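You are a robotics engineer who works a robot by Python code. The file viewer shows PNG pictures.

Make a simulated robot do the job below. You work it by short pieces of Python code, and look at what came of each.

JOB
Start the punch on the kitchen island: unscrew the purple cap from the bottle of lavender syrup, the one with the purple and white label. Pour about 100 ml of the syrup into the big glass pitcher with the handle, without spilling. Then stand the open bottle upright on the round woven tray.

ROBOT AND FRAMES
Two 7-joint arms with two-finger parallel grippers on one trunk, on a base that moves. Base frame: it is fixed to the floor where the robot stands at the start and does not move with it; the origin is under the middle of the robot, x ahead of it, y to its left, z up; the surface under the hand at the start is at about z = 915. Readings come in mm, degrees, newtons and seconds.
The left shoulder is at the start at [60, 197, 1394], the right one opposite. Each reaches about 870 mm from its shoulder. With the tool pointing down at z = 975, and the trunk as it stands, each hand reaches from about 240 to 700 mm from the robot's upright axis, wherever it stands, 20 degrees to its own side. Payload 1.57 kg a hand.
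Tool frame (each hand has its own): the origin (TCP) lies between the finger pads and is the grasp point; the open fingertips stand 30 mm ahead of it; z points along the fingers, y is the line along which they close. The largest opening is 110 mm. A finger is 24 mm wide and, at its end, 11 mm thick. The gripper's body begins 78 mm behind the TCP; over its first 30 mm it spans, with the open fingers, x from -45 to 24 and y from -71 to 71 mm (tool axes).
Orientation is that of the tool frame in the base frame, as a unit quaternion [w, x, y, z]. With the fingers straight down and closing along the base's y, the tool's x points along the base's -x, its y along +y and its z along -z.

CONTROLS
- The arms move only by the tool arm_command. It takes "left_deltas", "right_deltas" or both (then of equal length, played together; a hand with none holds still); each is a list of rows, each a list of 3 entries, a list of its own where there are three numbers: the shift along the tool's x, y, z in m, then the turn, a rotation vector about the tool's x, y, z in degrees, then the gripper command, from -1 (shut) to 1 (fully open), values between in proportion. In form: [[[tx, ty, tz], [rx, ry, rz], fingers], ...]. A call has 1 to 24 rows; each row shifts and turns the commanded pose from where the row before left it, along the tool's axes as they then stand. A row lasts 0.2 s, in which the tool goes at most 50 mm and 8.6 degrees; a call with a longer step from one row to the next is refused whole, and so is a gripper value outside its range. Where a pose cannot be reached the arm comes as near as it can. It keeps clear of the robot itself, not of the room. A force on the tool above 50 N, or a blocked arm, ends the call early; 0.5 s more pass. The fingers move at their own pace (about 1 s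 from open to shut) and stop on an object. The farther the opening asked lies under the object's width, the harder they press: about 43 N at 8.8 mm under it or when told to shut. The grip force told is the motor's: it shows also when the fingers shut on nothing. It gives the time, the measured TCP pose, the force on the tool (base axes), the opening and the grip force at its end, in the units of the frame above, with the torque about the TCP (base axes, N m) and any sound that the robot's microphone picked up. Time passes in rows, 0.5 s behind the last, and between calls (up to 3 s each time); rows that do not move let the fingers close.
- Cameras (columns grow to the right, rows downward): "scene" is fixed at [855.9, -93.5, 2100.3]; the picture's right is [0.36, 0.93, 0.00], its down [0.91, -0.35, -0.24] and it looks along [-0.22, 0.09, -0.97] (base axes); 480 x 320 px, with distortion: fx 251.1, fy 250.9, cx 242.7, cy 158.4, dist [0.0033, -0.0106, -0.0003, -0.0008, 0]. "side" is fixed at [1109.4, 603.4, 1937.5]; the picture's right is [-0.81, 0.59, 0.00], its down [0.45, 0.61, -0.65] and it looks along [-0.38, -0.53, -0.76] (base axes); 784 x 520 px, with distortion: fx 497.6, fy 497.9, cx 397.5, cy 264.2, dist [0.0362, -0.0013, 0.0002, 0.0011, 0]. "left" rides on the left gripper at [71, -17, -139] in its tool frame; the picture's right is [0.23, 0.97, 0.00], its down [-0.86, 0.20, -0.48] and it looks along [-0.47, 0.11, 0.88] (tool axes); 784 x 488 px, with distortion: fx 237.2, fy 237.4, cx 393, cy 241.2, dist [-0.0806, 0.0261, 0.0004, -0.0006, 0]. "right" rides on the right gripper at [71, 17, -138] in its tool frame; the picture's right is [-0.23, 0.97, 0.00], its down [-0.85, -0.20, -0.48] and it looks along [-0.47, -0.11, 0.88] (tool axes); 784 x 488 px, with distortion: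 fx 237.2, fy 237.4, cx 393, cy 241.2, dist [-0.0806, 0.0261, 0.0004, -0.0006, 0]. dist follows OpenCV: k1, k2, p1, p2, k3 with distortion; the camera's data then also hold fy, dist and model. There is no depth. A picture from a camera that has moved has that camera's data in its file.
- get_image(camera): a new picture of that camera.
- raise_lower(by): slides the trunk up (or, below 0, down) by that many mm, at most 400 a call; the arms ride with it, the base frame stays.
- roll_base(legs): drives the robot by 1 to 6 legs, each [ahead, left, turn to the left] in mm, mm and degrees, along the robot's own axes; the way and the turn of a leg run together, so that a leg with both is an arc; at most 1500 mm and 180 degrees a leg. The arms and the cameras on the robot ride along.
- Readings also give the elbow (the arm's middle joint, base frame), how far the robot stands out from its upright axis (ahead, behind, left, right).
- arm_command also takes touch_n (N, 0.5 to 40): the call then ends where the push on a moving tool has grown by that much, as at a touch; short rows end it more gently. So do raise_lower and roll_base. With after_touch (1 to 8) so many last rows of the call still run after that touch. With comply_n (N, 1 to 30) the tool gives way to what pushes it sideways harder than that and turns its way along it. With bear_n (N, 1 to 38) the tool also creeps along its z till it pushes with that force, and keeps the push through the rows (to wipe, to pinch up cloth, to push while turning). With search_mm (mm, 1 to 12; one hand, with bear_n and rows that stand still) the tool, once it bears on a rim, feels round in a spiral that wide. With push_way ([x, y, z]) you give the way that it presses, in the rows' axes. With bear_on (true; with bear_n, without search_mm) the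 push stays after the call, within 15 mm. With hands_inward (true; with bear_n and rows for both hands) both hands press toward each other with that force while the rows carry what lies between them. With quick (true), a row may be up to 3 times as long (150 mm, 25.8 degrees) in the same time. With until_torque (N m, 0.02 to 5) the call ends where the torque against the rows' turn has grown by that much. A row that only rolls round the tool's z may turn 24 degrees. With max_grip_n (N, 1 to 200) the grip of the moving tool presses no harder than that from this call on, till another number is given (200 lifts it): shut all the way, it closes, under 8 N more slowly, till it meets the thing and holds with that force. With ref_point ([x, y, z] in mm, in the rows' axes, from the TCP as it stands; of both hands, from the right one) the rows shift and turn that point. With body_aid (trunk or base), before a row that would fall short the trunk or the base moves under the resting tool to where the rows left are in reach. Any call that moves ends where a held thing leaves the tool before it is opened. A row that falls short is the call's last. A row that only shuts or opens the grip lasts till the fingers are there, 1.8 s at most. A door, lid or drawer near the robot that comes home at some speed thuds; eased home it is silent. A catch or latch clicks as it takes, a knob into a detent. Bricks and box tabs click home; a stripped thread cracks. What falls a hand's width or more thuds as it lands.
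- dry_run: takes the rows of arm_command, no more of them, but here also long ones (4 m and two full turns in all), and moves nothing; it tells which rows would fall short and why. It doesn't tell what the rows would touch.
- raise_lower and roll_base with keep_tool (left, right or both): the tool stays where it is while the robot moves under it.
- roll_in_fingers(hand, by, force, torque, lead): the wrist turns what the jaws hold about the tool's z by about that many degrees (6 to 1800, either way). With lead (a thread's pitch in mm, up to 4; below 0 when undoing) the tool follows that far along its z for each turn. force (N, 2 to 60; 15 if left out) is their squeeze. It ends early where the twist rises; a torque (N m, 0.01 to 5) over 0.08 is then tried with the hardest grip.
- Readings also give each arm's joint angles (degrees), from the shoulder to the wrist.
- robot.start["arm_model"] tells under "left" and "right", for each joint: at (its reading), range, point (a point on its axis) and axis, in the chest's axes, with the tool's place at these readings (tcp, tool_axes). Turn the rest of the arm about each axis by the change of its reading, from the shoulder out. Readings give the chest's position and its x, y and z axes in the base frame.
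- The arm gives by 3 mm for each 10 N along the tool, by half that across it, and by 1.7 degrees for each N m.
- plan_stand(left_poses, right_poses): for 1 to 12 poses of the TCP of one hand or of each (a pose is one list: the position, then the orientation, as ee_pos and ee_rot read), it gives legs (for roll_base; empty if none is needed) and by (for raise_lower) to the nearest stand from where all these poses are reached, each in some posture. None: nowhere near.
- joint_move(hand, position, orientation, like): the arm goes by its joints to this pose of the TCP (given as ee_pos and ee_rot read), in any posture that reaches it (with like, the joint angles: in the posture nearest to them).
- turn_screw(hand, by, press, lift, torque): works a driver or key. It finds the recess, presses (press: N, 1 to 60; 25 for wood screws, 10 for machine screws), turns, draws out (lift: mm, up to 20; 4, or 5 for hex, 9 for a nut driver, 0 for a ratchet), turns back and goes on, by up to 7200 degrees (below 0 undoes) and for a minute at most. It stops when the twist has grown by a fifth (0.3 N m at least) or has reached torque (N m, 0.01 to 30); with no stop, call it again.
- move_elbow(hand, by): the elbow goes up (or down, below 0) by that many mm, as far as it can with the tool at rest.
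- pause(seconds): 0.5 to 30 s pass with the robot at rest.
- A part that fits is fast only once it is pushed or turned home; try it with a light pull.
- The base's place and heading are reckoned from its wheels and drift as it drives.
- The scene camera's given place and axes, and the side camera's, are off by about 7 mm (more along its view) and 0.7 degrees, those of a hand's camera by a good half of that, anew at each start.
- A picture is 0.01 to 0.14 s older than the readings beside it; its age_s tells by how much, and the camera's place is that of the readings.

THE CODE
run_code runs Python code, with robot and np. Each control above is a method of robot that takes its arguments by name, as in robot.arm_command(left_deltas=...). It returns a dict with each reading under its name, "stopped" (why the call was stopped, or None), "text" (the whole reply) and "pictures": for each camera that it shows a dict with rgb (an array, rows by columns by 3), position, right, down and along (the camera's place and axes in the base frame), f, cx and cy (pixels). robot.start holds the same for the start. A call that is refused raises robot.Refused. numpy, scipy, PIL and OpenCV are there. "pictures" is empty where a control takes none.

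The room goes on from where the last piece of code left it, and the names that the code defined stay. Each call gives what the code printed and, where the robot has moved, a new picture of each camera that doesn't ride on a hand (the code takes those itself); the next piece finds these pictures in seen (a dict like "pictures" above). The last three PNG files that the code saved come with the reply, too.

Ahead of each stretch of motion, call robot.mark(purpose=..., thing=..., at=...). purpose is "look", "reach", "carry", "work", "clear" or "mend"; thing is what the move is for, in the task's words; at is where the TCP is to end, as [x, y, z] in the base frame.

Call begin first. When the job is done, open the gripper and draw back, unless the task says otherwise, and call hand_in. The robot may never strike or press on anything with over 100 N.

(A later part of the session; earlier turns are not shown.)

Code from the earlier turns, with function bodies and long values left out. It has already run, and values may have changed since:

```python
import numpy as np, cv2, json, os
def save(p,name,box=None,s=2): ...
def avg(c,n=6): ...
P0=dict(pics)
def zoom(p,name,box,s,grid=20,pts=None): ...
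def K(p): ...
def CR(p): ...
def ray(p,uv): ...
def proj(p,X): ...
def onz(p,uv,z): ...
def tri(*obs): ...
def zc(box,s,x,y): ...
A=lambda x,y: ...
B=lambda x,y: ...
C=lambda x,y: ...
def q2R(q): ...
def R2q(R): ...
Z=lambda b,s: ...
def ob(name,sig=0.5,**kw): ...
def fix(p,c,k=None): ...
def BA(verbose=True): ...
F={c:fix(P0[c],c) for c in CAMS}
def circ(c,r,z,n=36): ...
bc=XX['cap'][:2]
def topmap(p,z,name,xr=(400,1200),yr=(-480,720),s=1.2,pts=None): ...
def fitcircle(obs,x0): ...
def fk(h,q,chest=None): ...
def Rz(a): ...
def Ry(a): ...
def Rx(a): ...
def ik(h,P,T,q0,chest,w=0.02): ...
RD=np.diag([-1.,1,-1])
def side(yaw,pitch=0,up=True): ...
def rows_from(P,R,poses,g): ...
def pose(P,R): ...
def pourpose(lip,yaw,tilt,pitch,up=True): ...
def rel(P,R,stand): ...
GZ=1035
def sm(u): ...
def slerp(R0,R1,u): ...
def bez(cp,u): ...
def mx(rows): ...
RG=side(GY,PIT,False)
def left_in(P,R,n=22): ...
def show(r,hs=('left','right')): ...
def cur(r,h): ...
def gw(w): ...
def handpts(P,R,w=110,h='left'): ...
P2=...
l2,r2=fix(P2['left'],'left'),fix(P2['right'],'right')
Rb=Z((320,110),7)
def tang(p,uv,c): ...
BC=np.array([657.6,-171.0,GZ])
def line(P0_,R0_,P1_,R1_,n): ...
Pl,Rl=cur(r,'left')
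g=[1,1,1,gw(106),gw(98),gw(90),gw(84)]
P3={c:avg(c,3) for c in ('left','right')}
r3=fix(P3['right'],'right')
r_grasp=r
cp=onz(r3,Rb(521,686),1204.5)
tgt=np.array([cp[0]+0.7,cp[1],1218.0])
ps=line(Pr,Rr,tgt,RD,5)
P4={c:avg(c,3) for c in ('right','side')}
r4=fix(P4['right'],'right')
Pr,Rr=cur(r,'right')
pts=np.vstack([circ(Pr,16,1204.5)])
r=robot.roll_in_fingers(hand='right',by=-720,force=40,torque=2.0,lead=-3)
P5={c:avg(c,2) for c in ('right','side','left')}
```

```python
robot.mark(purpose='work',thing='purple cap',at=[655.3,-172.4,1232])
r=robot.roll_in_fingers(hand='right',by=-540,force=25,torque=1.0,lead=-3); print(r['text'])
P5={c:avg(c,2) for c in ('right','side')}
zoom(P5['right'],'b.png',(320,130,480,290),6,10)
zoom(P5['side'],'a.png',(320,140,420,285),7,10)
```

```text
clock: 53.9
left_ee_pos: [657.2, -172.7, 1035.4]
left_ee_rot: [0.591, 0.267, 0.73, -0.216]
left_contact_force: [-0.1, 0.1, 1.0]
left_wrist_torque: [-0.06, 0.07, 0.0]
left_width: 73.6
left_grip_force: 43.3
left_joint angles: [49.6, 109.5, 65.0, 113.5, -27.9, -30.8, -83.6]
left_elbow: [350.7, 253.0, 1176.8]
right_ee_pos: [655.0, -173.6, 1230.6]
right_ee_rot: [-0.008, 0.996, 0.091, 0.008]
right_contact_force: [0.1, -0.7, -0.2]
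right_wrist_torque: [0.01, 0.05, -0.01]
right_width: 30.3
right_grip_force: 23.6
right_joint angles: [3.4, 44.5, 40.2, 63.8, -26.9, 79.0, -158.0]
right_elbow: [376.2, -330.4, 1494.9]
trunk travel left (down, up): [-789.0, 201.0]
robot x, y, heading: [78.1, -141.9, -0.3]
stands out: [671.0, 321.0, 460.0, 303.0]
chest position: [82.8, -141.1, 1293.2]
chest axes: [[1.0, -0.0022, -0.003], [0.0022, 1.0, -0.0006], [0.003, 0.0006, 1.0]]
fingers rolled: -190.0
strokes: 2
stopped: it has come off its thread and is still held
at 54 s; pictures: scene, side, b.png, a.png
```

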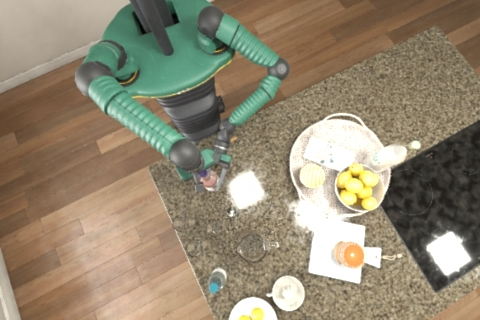

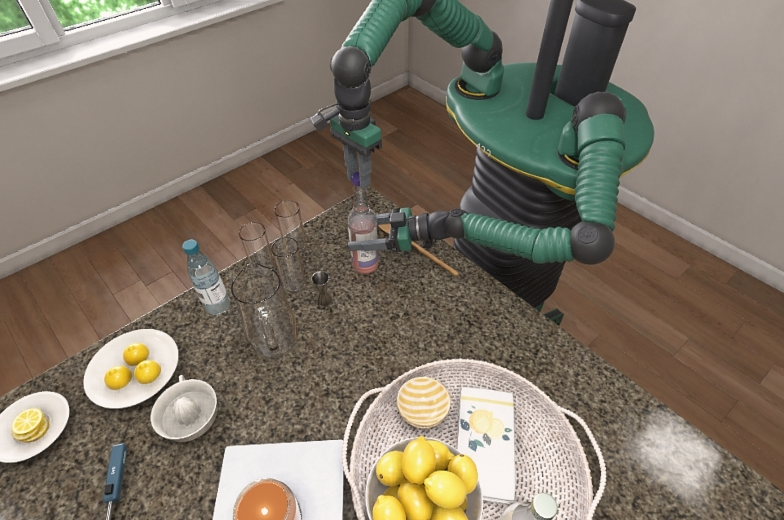

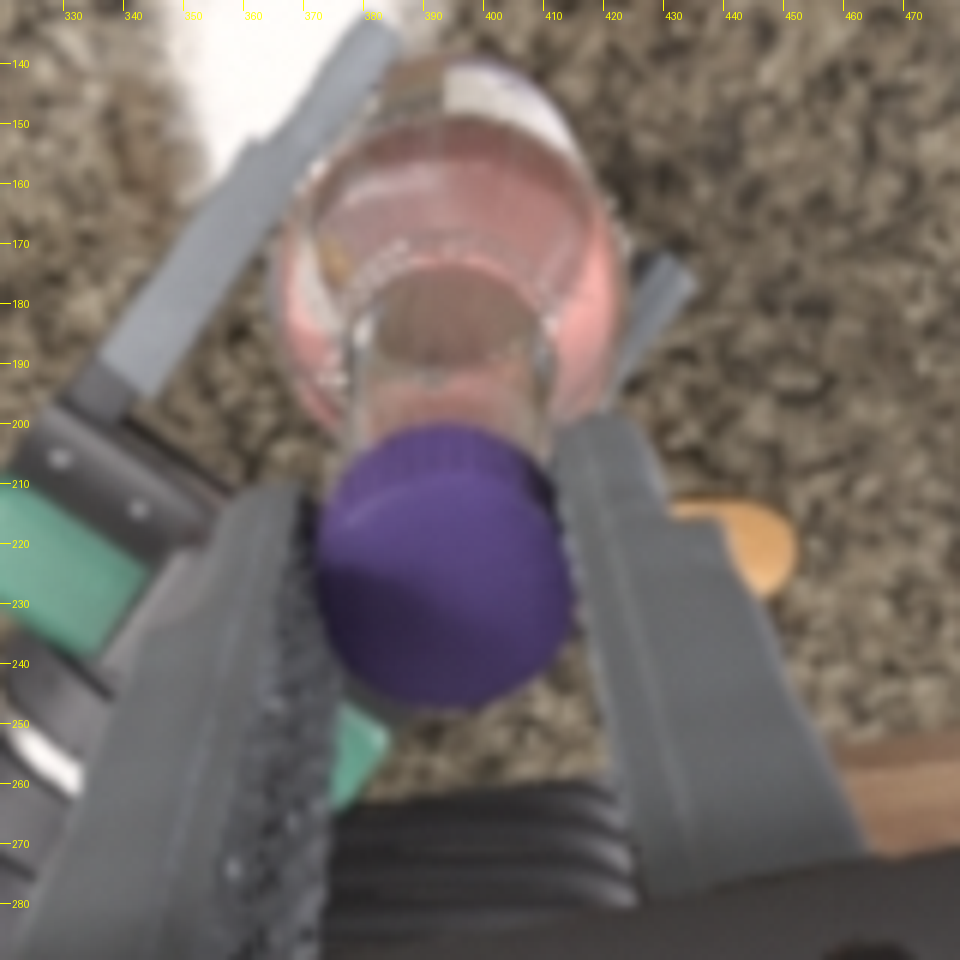

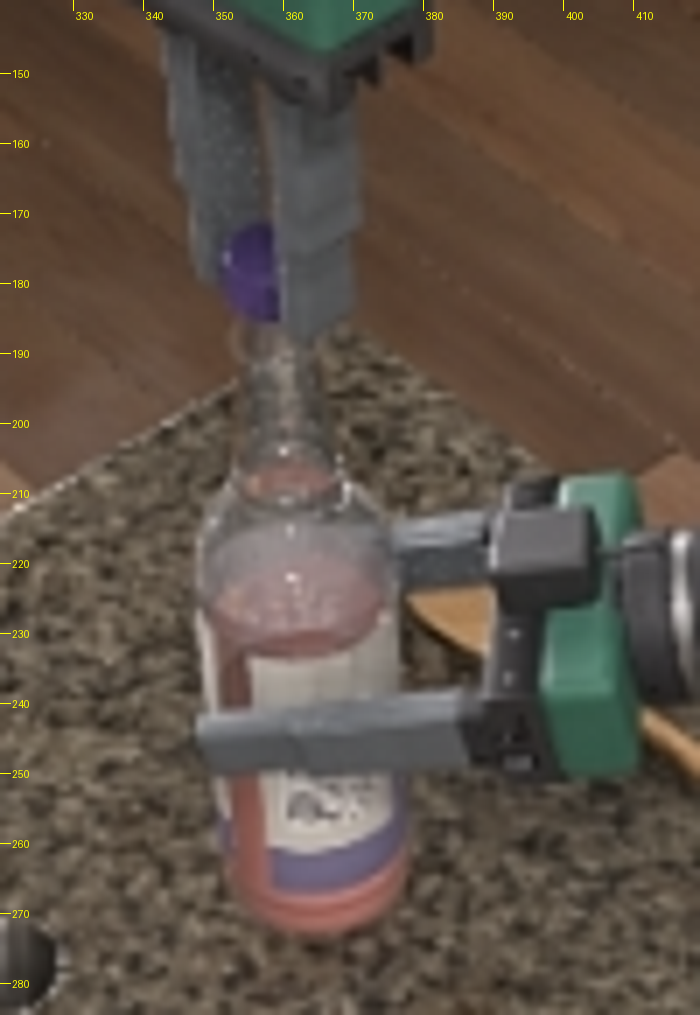

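```python
from scipy.spatial.distance import cdist
from scipy.interpolate import CubicSpline, PchipInterpolator
def down(xdeg): return Rz(xdeg-180)@RD
Pr,Rr=cur(r,'right');Pl,Rl=cur(r,'left')
CAPXY=np.array([615,-335.])
n=24;ps=[]
cpn=[Pr,Pr+[0,0,75],Pr+[0,-10,75],[625,-330,1300],[*CAPXY,1190],[*CAPXY,1080],[*CAPXY,960]]
us=np.linspace(0,1,400);cv=np.array([bez(cpn,u) for u in us]);sl=np.r_[0,np.cumsum(np.linalg.norm(np.diff(cv,axis=0),axis=1))]
def trap(u,a=0.15):
    u=np.clip(u,0,1);v=1/(1-a)
    return v*u*u/(2*a) if u<a else (1-v*(1-u)**2/(2*a) if u>1-a else v*(u-a/2))
x0=np.degrees(np.arctan2(Rr[1,0],Rr[0,0]));E=down(x0).T@Rr
for i in range(1,n+1):
    s=sm(i/n)*sl[-1];P=np.array([np.interp(s,sl,cv[:,k]) for k in range(3)])
    w=trap((i-1)/(n-1));ps.append((P,down(x0+(-146-x0)*w)@slerp(E,np.eye(3),w)))
LP=handpts(Pl,Rl,74)
for P,R in ps[::2]+ps[-1:]:
    H=handpts(P,R,31,'right');low=H[H[:,2]<1205]
    print(P,round(cdist(H,LP).min()),round(np.linalg.norm(low[:,:2]-[655,-172.5],axis=1).min()) if len(low) else None,round(np.linalg.norm(H[:,:2]-[780,-339],axis=1).min()-33))
rrows=rows_from(Pr,Rr,ps,-1);d=robot.dry_run(right_deltas=rrows)['text'];print(d,mx(rrows))
if d.startswith('every') and mx(rrows)[1]<8.6:
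    robot.mark(purpose='carry',thing='purple cap',at=[615,-335,946])
    r=robot.arm_command(right_deltas=rrows,max_grip_n=25); show(r)
    P6={c:avg(c,3) for c in ('right','side')}
    save(P6['right'],'b.png'); zoom(P6['side'],'a.png',(310,140,420,285),8,10)
```

```text
[ 655.   -173.6  1232.95] 111 19 95
[ 654.93 -174.26 1250.49] 128 None 96
[ 652.97 -185.78 1279.45] 159 None 80
[ 644.65 -226.31 1284.39] 173 None 47
[ 634.55 -269.67 1259.71] 171 None 47
[ 625.8  -303.01 1215.74] 152 105 62
[ 619.95 -322.44 1161.81] 115 130 49
[ 616.82 -331.21 1106.46] 93 113 56
[ 615.49 -334.21 1055.24] 95 120 53
[ 615.08 -334.91 1011.95] 77 117 53
[ 615.   -335.    979.91] 62 115 64
[ 615.   -335.    962.35] 55 104 74
[ 615. -335.  960.] 54 103 76
every row is in reach (np.float64(28.8739526983385), np.float64(8.002357242288504))
t 60.1 stopped None
left [656.4, -172.0, 1034.6] [0.591, 0.267, 0.729, -0.217] F [-0.5, 0.9, -0.2] None T [0.0, 0.03, 0.0] w 73.6 g 42.9 q [49.6, 109.5, 64.9, 113.5, -27.9, -30.9, -83.7] elb [350.7, 253.0, 1176.8]
right [614.7, -334.1, 959.8] [0.0, -0.292, 0.956, 0.001] F [-0.6, 0.6, 0.6] None T [0.0, -0.01, 0.0] w 30.3 g 23.1 q [0.2, 54.6, 1.5, 92.2, -2.2, 33.0, -31.6] elb [409.9, -342.9, 1442.8]
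{"right joints allow a turn about the tool's z of": [190.0, -180.0], 'robot x, y, heading': [78.1, -141.9, -0.3], 'chest position': [82.0, -141.5, 1292.0]}
at 60 s; pictures: scene, side, b.png, a.png
```

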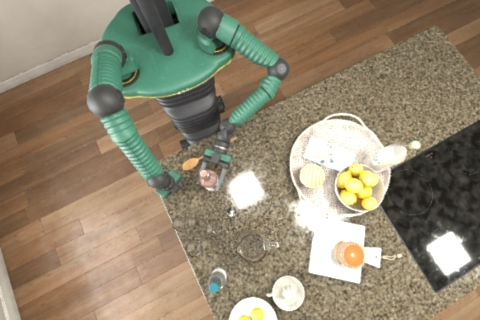

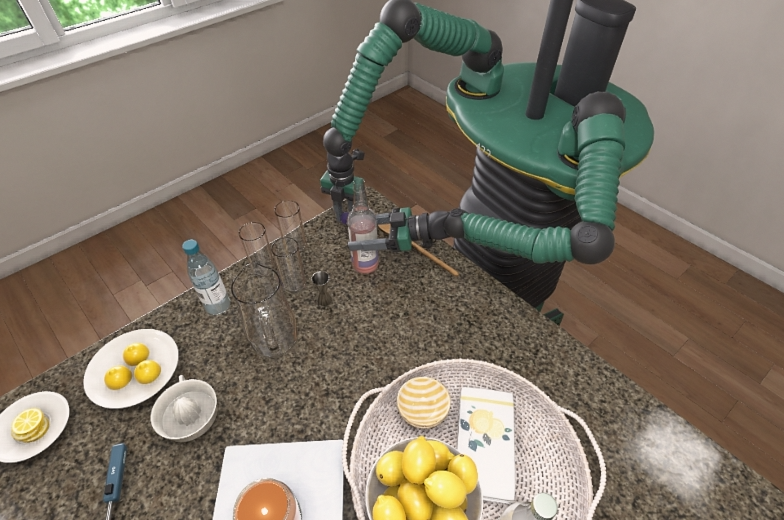

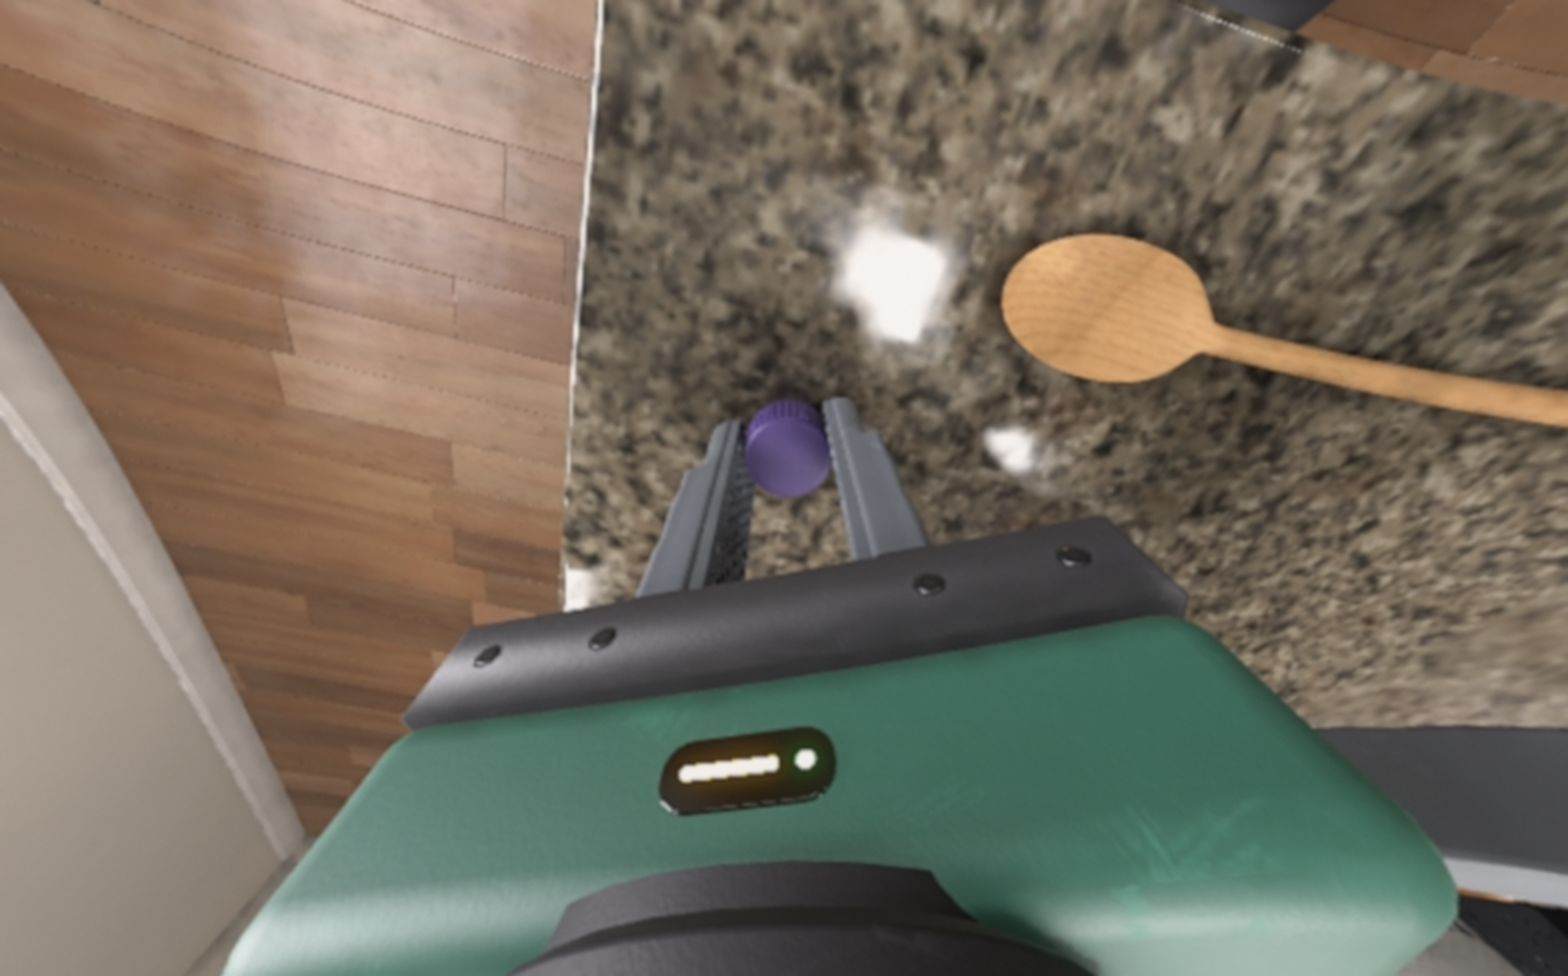

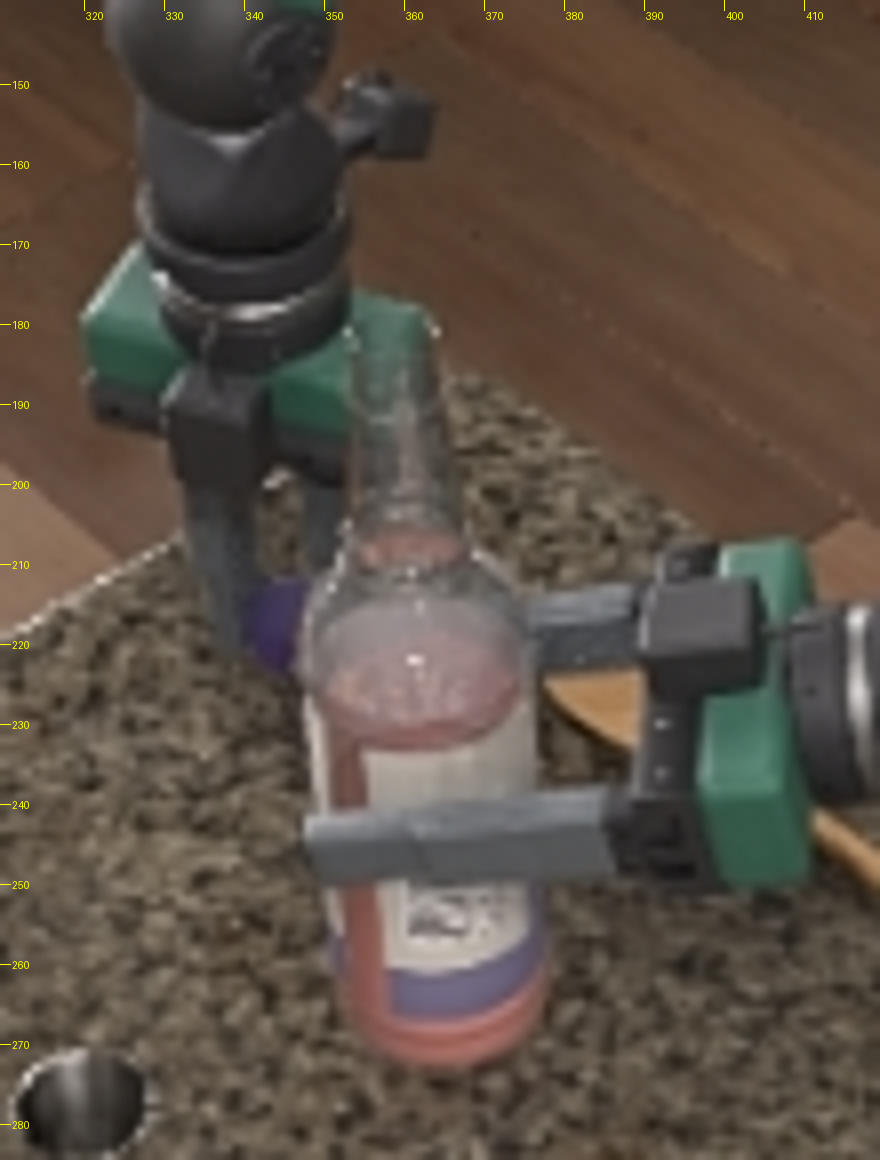

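```python
robot.mark(purpose='carry',thing='purple cap',at=[615,-335,946])
r=robot.arm_command(right_deltas=[[[0,0,d/1000],[0,0,0],-1] for d in (4,4,2.5,2,1.5,1.5,1.5,1.5,1.5,1.5)],touch_n=3); show(r,['right'])
# inner profile of the bottle (height above its foot, radius)
def make_model(wall=3.0,Rout=37.2,base=7,rin=10.0):
    hz=np.array([base,160,175,187,197,208,230,252,270,286.]); ro=np.array([Rout,Rout,Rout-1.8,29.5,22,18.5,15.2,13.4,rin+wall,rin+wall])
    zz=np.arange(base+.25,286,.5); return zz,np.interp(zz,hz,ro)-wall
def vol_below(m,tilt,head=0):
    zz,ri=m;t=np.radians(tilt)
    # height of a point: z cos t + u sin t  (u: across, upward); lip at z=286,u=-r
    h=286*np.cos(t)-ri[-1]*np.sin(t)+head
    u=np.clip((h-zz*np.cos(t))/np.sin(t)/ri,-1,1)
    a=ri**2*(np.arcsin(u)+u*np.sqrt(1-u*u)+np.pi/2)
    return a.sum()*.5/1000,(a*zz).sum()/a.sum()
M=make_model()
print('capacity',(np.pi*M[1]**2).sum()*.5/1000)
for lv in (125,130,135,140,145,150): print('level',lv,(np.pi*M[1][M[0]<lv]**2).sum()*.5/1000)
for t in range(74,92): print(t,[round(vol_below(M,t,h)[0]) for h in (0,2,4,6,8)],round(vol_below(M,t)[1]))
s6=fix(P6['side'],'side')
for i,z in enumerate((1050,)):
    zoom(F['side'],'a.png',(340,200,385,255),20,5,pts=proj(F['side'],np.vstack([circ(bc,34,z,60),circ(bc,37,1066,24)])))
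zoom(P6['side'],'b.png',(340,200,385,255),20,5)
```

```text
t 62.1 stopped stopped in row 8 (right hand): the force on the tool changed by as much as was asked; the commanded pose now lies on the row's line, as far along as the tool got
right [614.8, -331.9, 945.3] [0.0, -0.292, 0.956, 0.001] F [-0.9, 0.4, 0.0] None T [0.02, 0.03, 0.0] w 30.3 g 23.7 q [0.2, 56.7, 1.5, 91.4, -2.3, 31.8, -31.6] elb [417.2, -342.1, 1435.4]
{"right joints allow a turn about the tool's z of": [190.0, -180.0], 'robot x, y, heading': [78.1, -141.9, -0.3], 'chest position': [81.9, -141.5, 1292.0], 'stopped in row 8 (right hand)': "the force on the tool changed by as much as was asked; the commanded pose now lies on the row's line, as far along as the tool got"}
capacity 707.0769949273903
level 125 433.59482689868236
level 130 451.9674890554062
level 135 470.3401512121299
level 140 488.71281336885386
level 145 507.0854755255778
level 150 525.4581376823016
74 [682, 690, 696, 700, 703] 102
75 [674, 683, 691, 697, 702] 101
76 [665, 675, 685, 693, 699] 100
77 [653, 665, 677, 686, 694] 99
78 [639, 653, 666, 678, 687] 98
79 [621, 638, 653, 666, 678] 96
80 [599, 618, 636, 652, 666] 95
81 [572, 594, 615, 634, 651] 94
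82 [538, 563, 587, 610, 630] 94
83 [501, 528, 554, 579, 603] 93
84 [462, 489, 517, 543, 569] 93
85 [421, 449, 477, 505, 532] 93
86 [379, 407, 436, 465, 493] 94
87 [336, 365, 394, 423, 452] 94
88 [294, 322, 351, 380, 410] 95
89 [252, 279, 308, 337, 367] 96
90 [211, 238, 266, 295, 324] 98
91 [171, 197, 224, 252, 281] 101
at 62 s; pictures: scene, side, a.png, b.png
```

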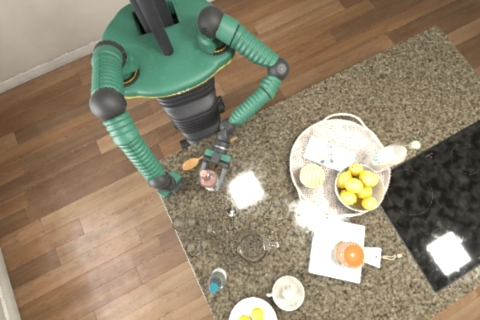

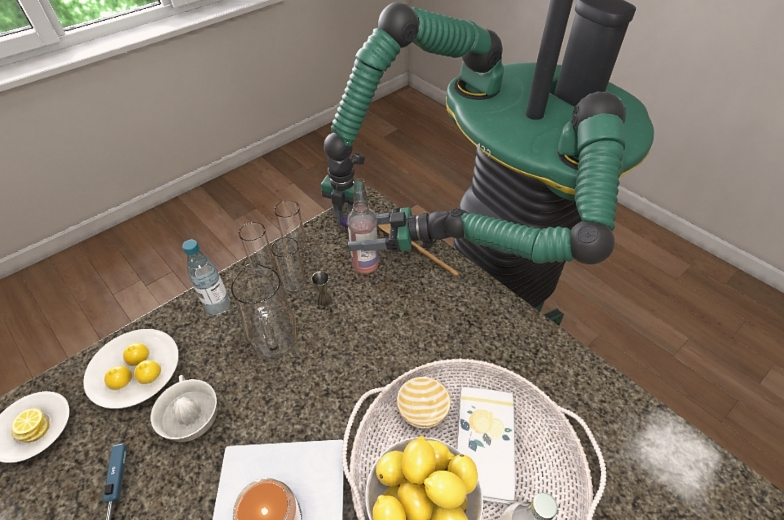

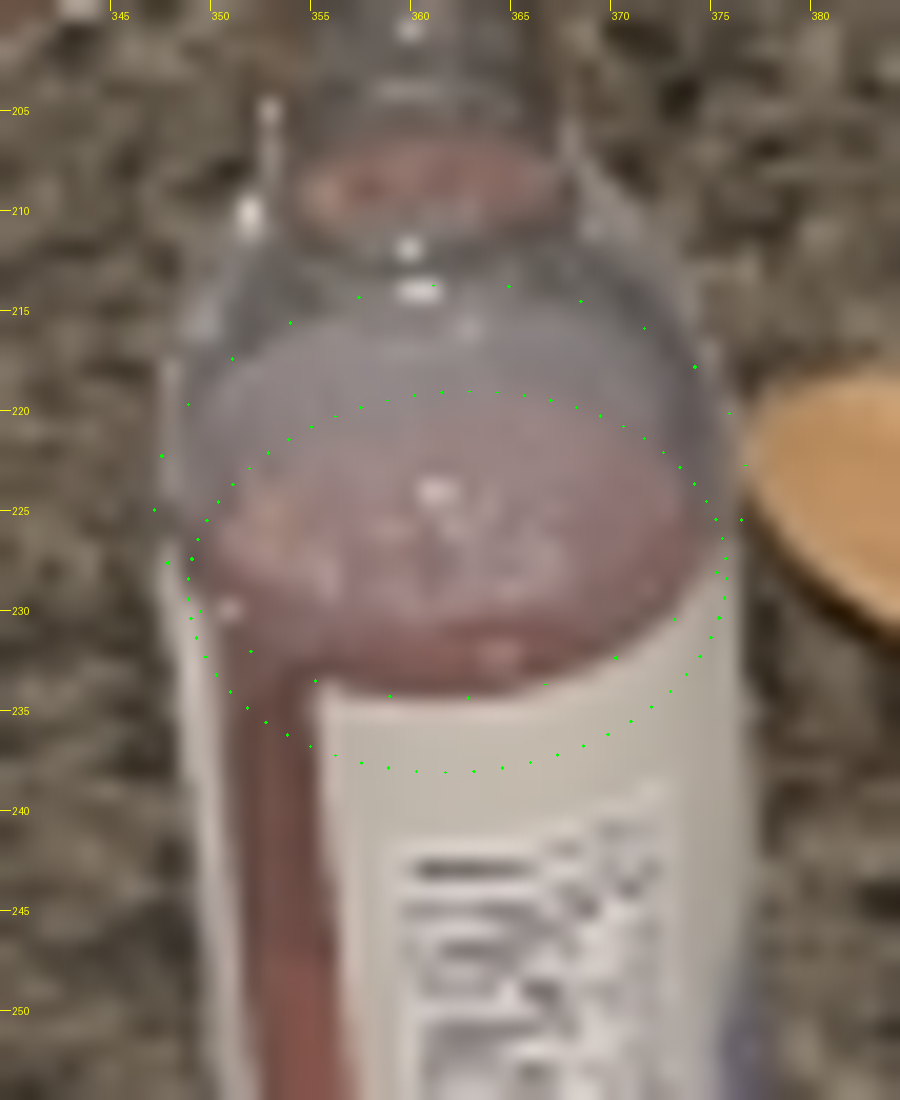

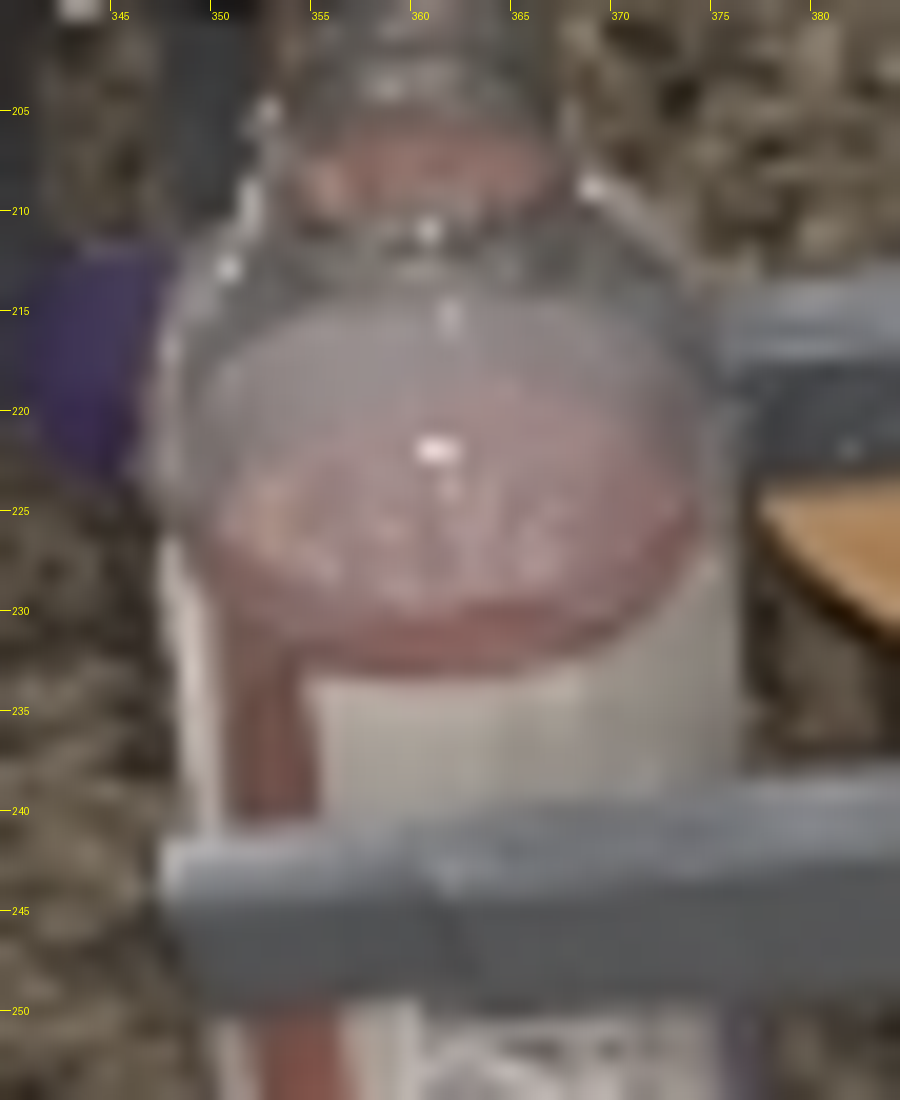

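```python
P7={c:avg(c,4) for c in ('left','side','scene')}
l7=fix(P7['left'],'left');PC=np.array([964.2,-105.4])
pts=np.vstack([circ(PC,49.6,1122),circ(PC,60,915),circ(PC,60,970)])
zoom(P7['left'],'a.png',(450,100,650,320),6,10,pts=proj(l7,pts))
zoom(P0['side'],'b.png',(215,250,315,375),10,10,pts=proj(F['side'],pts))
zoom(P2['left'],'c.png',(440,110,600,290),7,10,pts=proj(l2,pts))
```

```text
at 62 s; pictures: a.png, b.png, c.png
```

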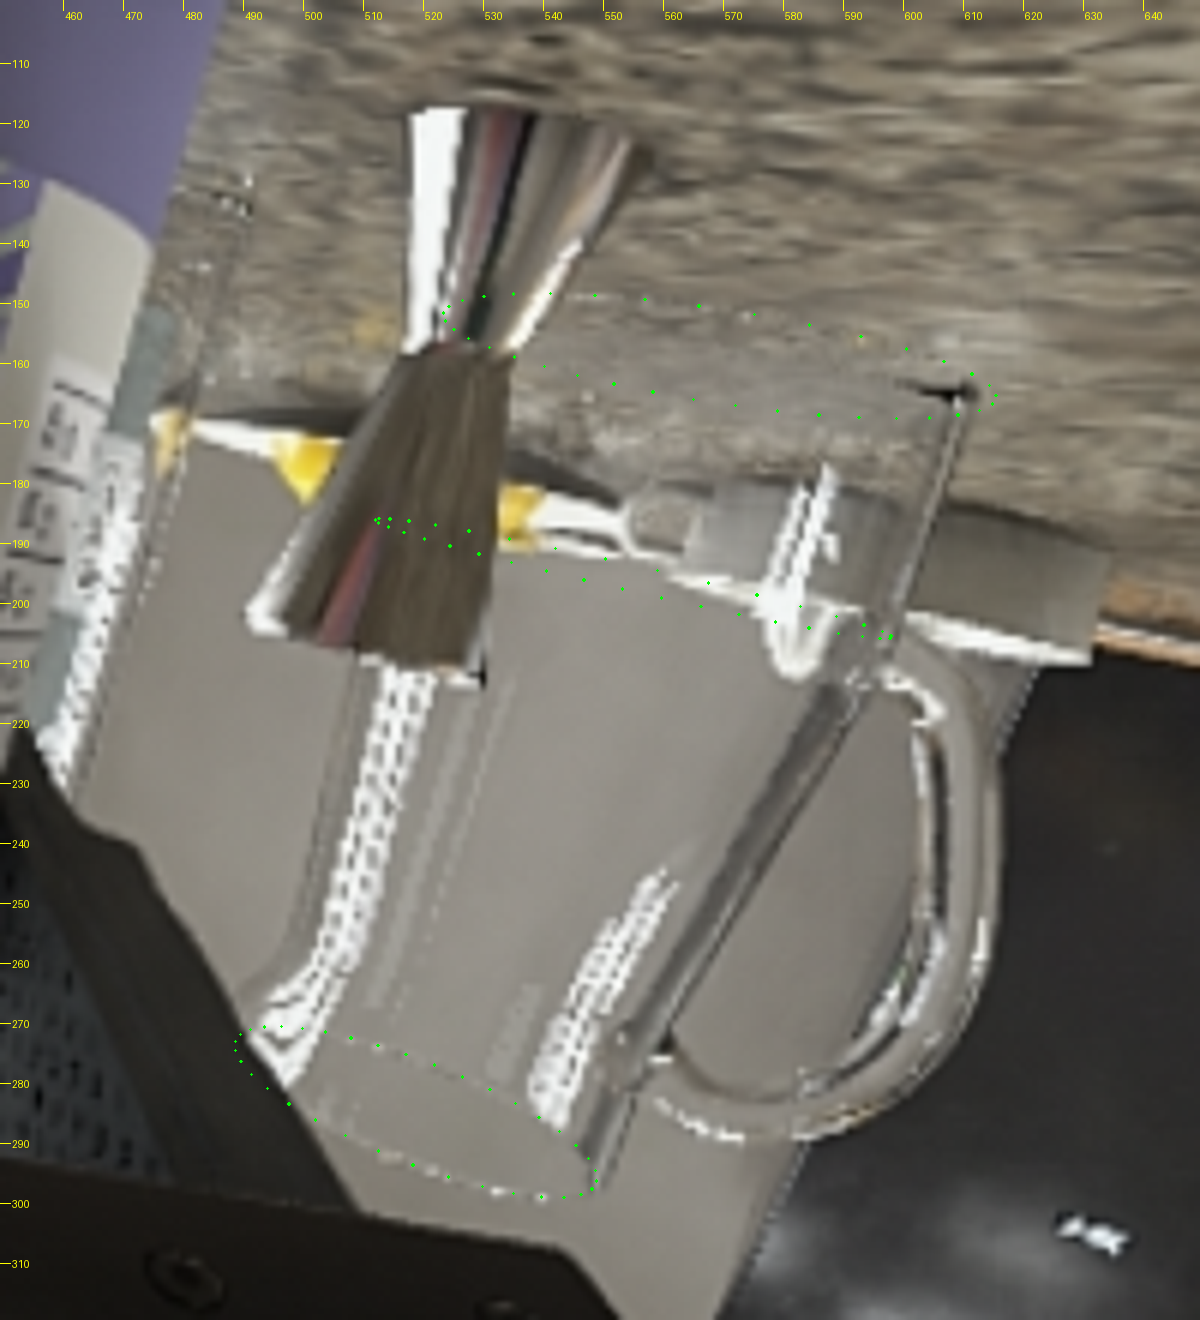

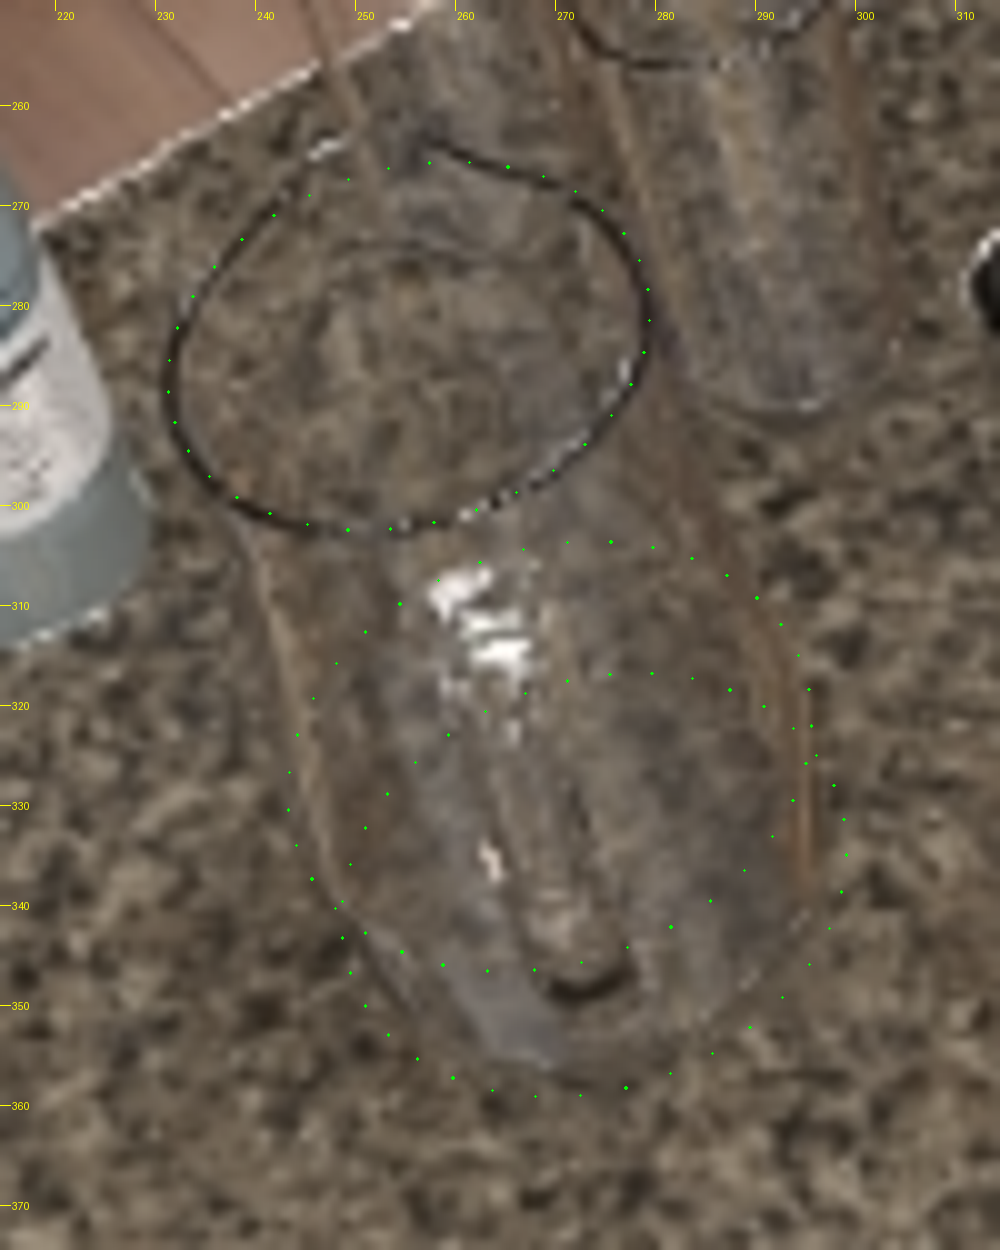

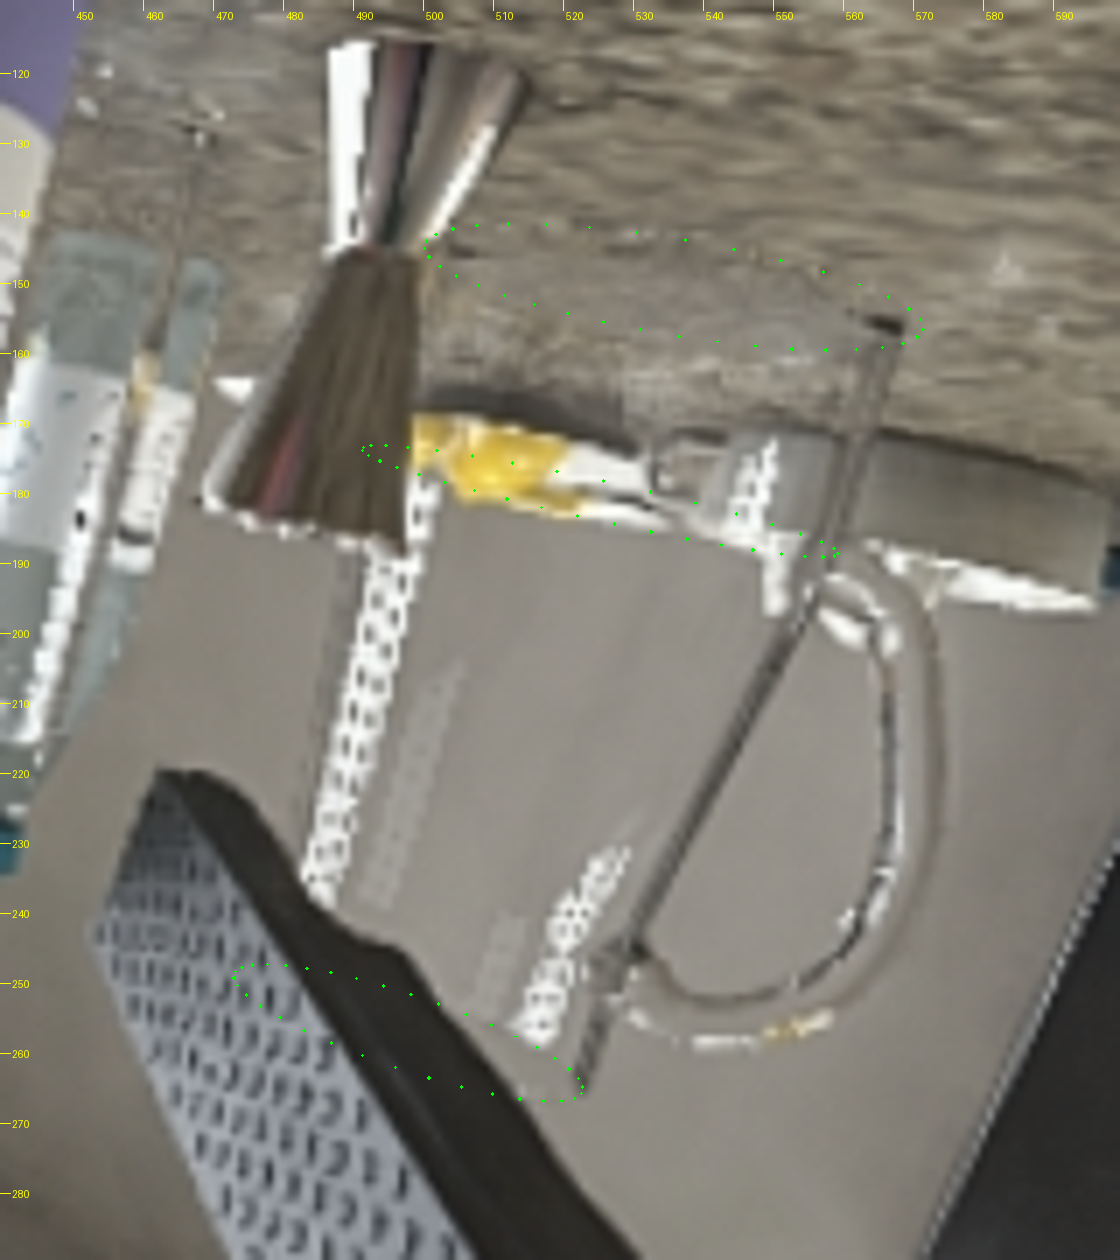

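```python
Pr,Rr=cur(r,'right')
end=np.array([575,-375,1130.])
ps=[(Pr,Rr)]+[(bez([Pr,Pr+[0,0,110],end],sm((i+1)/8)),Rr) for i in range(8)]
robot.mark(purpose='clear',thing='purple cap',at=list(map(float,end)))
r=robot.arm_command(right_deltas=rows_from(Pr,Rr,ps,[gw(w) for w in(50,55,62,72,85,98,110,110,110)]),max_grip_n=200); show(r)
# the bottle in the left tool frame
Pl,Rl=cur(r,'left')
ax=np.array([654.9-657.0,-172.6+171.5,1204-1035.]);ax/=np.linalg.norm(ax)
Pg,Rg=cur(r_grasp,'left')
AX_T=Rg.T@ax; MOUTH_T=Rg.T@(np.array([654.9,-172.6,1201.5])-Pg); FOOT_T=MOUTH_T-286.5*AX_T
print(AX_T,MOUTH_T,FOOT_T)
# tool orientation with the bottle upright and tool heading along +x
zt=AX_T; xt=np.array([0,0,1.])-zt*zt[2]; xt/=np.linalg.norm(xt); RBT=np.array([xt,np.cross(zt,xt),zt])
def bR(yaw,tilt): return Rz(yaw)@Rx(tilt)@RBT
def mouthpose(m,yaw,tilt): R=bR(yaw,tilt); return np.array(m,float)-R@MOUTH_T,R
prof=[(0,37),(40,37),(80,37),(120,37),(160,37),(175,35.5),(187,29.5),(197,22),(208,18.5),(220,16.5),(230,15.2),(240,14.3),(252,13.4),(265,14.5),(275,14),(286.5,13.5)]
BOT=np.vstack([circ([0,0],b,a,24) for a,b in prof])@RBT+FOOT_T
hd=np.array([0.3,0.954])
PITCH=np.vstack([circ(PC,rr_,z,48) for z,rr_ in [(1122,50.5),(1100,48),(1075,48),(1050,51),(1020,54),(990,58),(960,59),(920,56)]]+[np.array([[*(PC+hd*a+np.array([hd[1],-hd[0]])*b),z] for a,z in [(55,1097),(70,1105),(85,1104),(100,1092),(110,1070),(108,1040),(97,1005),(80,978)] for b in(-13,0,13)])])
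OTH=np.vstack([circ([807.6,-137],21,z) for z in(998,960,920)]+[circ([848,-221],33,z) for z in(1062,1020,980)]+[circ([780,-339],33,1062),circ([795,403],232,955,120),circ([793,257],56,976),circ([915,430],100,1080)])
YW=22
Pe,Re=mouthpose([962,-99,1177],YW,72)
y0=np.degrees(np.arctan2(Rl[1,2],Rl[0,2]));E=bR(y0,0).T@Rl
n=24;carry=[]
for i in range(1,n+1):
    u=i/n;s=sm(u)
    P=bez([Pl,Pl+[0,0,130],[700,-10,1175],[850,75,1165],Pe],s)
    carry.append((P,bR(y0+(YW-y0)*trap((u-.1)/.75,.3),72*trap((u-.3)/.7,.3))@slerp(E,np.eye(3),s)))
for P,R in carry:
    Bp=BOT@R.T+P;H=handpts(P,R,74)
    print(P,'mouth',P+R@MOUTH_T,round(cdist(Bp,PITCH).min()),round(cdist(Bp,OTH).min()),round(cdist(H,np.vstack([PITCH,OTH])).min()))
lrows=rows_from(Pl,Rl,carry,-1);print(mx(lrows),robot.dry_run(left_deltas=lrows)['text'])
more=[mouthpose([962,-99,z],YW,t) for t,z in[(78,1166),(83,1158),(88,1153),(93,1150)]]
for P,R in more: print(P,round(cdist(BOT@R.T+P,PITCH).min()))
print(robot.dry_run(left_deltas=rows_from(Pl,Rl,carry[1::2]+more,-1))['text'])
```

```text
t 64.5 stopped None
left [656.6, -172.3, 1034.6] [0.591, 0.267, 0.73, -0.216] F [-0.3, 0.7, -0.9] None T [0.01, 0.05, -0.02] w 73.6 g 42.8 q [49.6, 109.5, 65.0, 113.4, -27.9, -30.8, -83.7] elb [350.7, 253.0, 1176.8]
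right [574.9, -377.4, 1129.6] [0.002, -0.292, 0.956, 0.003] F [0.0, -0.5, 0.9] None T [0.02, 0.03, -0.01] w 109.8 g 0.1 q [7.5, 28.1, 3.0, 102.8, -1.3, 48.9, -38.2] elb [314.9, -363.5, 1553.5]
{"right joints allow a turn about the tool's z of": [230.0, -180.0], 'robot x, y, heading': [78.1, -141.9, -0.3], 'chest position': [81.6, -142.0, 1292.0]}
[-0.98 -0.01 -0.21] [-162.1    -1.73  -35.82] [117.86   1.88  24.95]
[ 656.61 -172.28 1037.21] mouth [ 654.5  -172.79 1203.22] 218 96 80
[ 656.7  -171.93 1044.56] mouth [ 654.62 -172.43 1210.56] 218 96 83
[ 657.1  -170.58 1055.65] mouth [ 655.06 -171.06 1221.65] 218 97 87
[ 658.12 -167.34 1069.34] mouth [ 656.15 -167.82 1235.34] 216 94 93
[ 660.19 -161.38 1084.43] mouth [ 658.3  -161.87 1250.43] 212 90 101
[ 663.76 -152.06 1099.78] mouth [ 661.98 -152.58 1265.79] 208 88 111
[ 669.33 -139.1  1114.43] mouth [ 667.66 -139.67 1280.44] 201 80 122
[ 677.3  -122.62 1127.61] mouth [ 675.29 -124.25 1293.6 ] 192 73 135
[ 688.01 -103.12 1138.77] mouth [ 684.58 -109.08 1304.65] 182 69 144
[ 701.57  -81.43 1147.61] mouth [ 696.51  -95.32 1312.97] 172 71 141
[ 717.9   -58.62 1154.01] mouth [ 711.91  -84.09 1317.96] 162 80 142
[ 736.65  -35.87 1158.02] mouth [ 731.35  -76.37 1318.94] 153 97 140
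[ 757.27  -14.34 1159.81] mouth [ 755.17  -71.85 1315.53] 144 122 133
[ 778.98    4.96 1159.64] mouth [ 782.93  -68.64 1308.39] 133 138 115
[ 800.88   21.24 1157.81] mouth [ 813.5   -66.9  1297.93] 121 130 102
[ 822.05   34.03 1154.67] mouth [ 844.8   -66.81 1284.57] 107 120 95
[ 841.61   43.18 1150.57] mouth [ 874.41  -68.67 1268.78] 93 110 93
[ 858.85   48.88 1145.87] mouth [ 900.77  -72.53 1251.05] 80 104 88
[ 873.31   51.59 1140.93] mouth [ 922.67  -78.22 1231.9 ] 68 102 78
[ 884.77   52.02 1136.14] mouth [ 939.    -84.47 1213.54] 56 102 71
[ 893.28   51.01 1131.84] mouth [ 949.68  -90.33 1198.2 ] 42 103 66
[ 899.05   49.42 1128.4 ] mouth [ 956.69  -94.95 1186.65] 32 104 61
[ 902.37   48.06 1126.15] mouth [ 960.69  -97.95 1179.46] 26 105 58
[ 903.47   47.52 1125.35] mouth [ 962.  -99. 1177.] 24 105 57
(np.float64(29.865769483927913), np.float64(7.836751998674244)) every row is in reach
[ 901.77   51.73 1131.13] 19
[ 900.87   53.97 1137.41] 16
[ 900.43   55.05 1146.84] 15
[ 900.46   54.97 1158.33] 17
every row is in reach
at 65 s; pictures: scene, side
```

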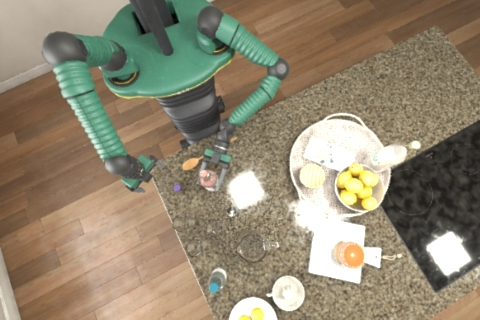

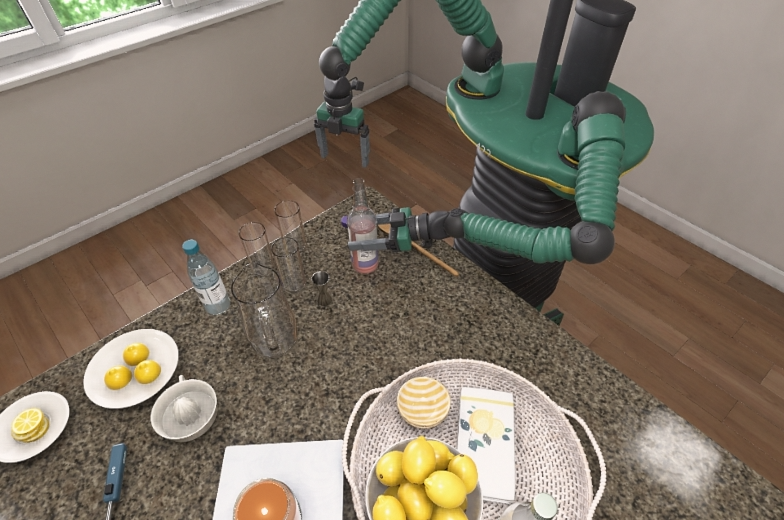

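```python
Pe=np.array([893,48,1135.])
n=24;carry=[]
for i in range(1,n+1):
    u=i/n;s=sm(u)
    P=bez([Pl,Pl+[0,0,130],[700,-10,1170],[840,60,1155],Pe],s)
    carry.append((P,bR(y0+(YW-y0)*trap((u-.12)/.88,.3),45*trap((u-.4)/.6,.35))@slerp(E,np.eye(3),s)))
print([min(round(cdist(np.vstack([BOT@R.T+P,handpts(P,R,74)]),O).min()) for P,R in carry) for O in(PITCH,OTH)])
lrows=rows_from(Pl,Rl,carry,-1);d=robot.dry_run(left_deltas=lrows)['text'];print(mx(lrows),d)
def bstate(r):
    P,R=cur(r,'left');a=R@AX_T
    return P+R@MOUTH_T,np.degrees(np.arccos(a[2])),np.degrees(np.arctan2(a[1],a[0]))
if d.startswith('every'):
    robot.mark(purpose='carry',thing='bottle of lavender syrup',at=[901,52,1131])
    r=robot.arm_command(left_deltas=lrows); show(r); print(bstate(r))
    P8={c:avg(c,3) for c in ('left','side','scene')}
    P,R=cur(r,'left')
    save(P8['left'],'a.png')
    zoom(P8['side'],'b.png',(200,200,420,420),5,10,pts=proj(F['side'],(BOT@R.T+P)[[*range(24),*range(-24,0)]]))
```

```text
[54, 68]
(np.float64(28.50975282573411), np.float64(6.3648113280695435)) every row is in reach
t 69.8 stopped None
left [894.6, 45.7, 1136.2] [0.516, 0.095, 0.753, 0.397] F [0.2, -0.2, -4.3] None T [-0.17, -0.09, 0.01] w 73.6 g 42.8 q [13.9, 88.6, 63.3, 60.6, 17.3, -71.9, -114.0] elb [450.1, 98.0, 1286.9]
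right [575.2, -377.6, 1129.3] [0.001, -0.292, 0.956, 0.003] F [0.2, 0.0, 0.1] None T [0.0, -0.01, 0.02] w 109.8 g 0.1 q [7.5, 27.8, 2.9, 102.9, -1.4, 49.1, -38.1] elb [312.4, -360.2, 1550.3]
{"left joints allow a turn about the tool's z of": [70.0, -210.0], 'robot x, y, heading': [78.1, -141.9, -0.3], 'chest position': [82.7, -141.1, 1290.4]}
(array([ 937.37,  -62.97, 1254.2 ]), np.float64(44.829119996043524), np.float64(-68.21390676473459))
at 70 s; pictures: scene, side, a.png, b.png
```

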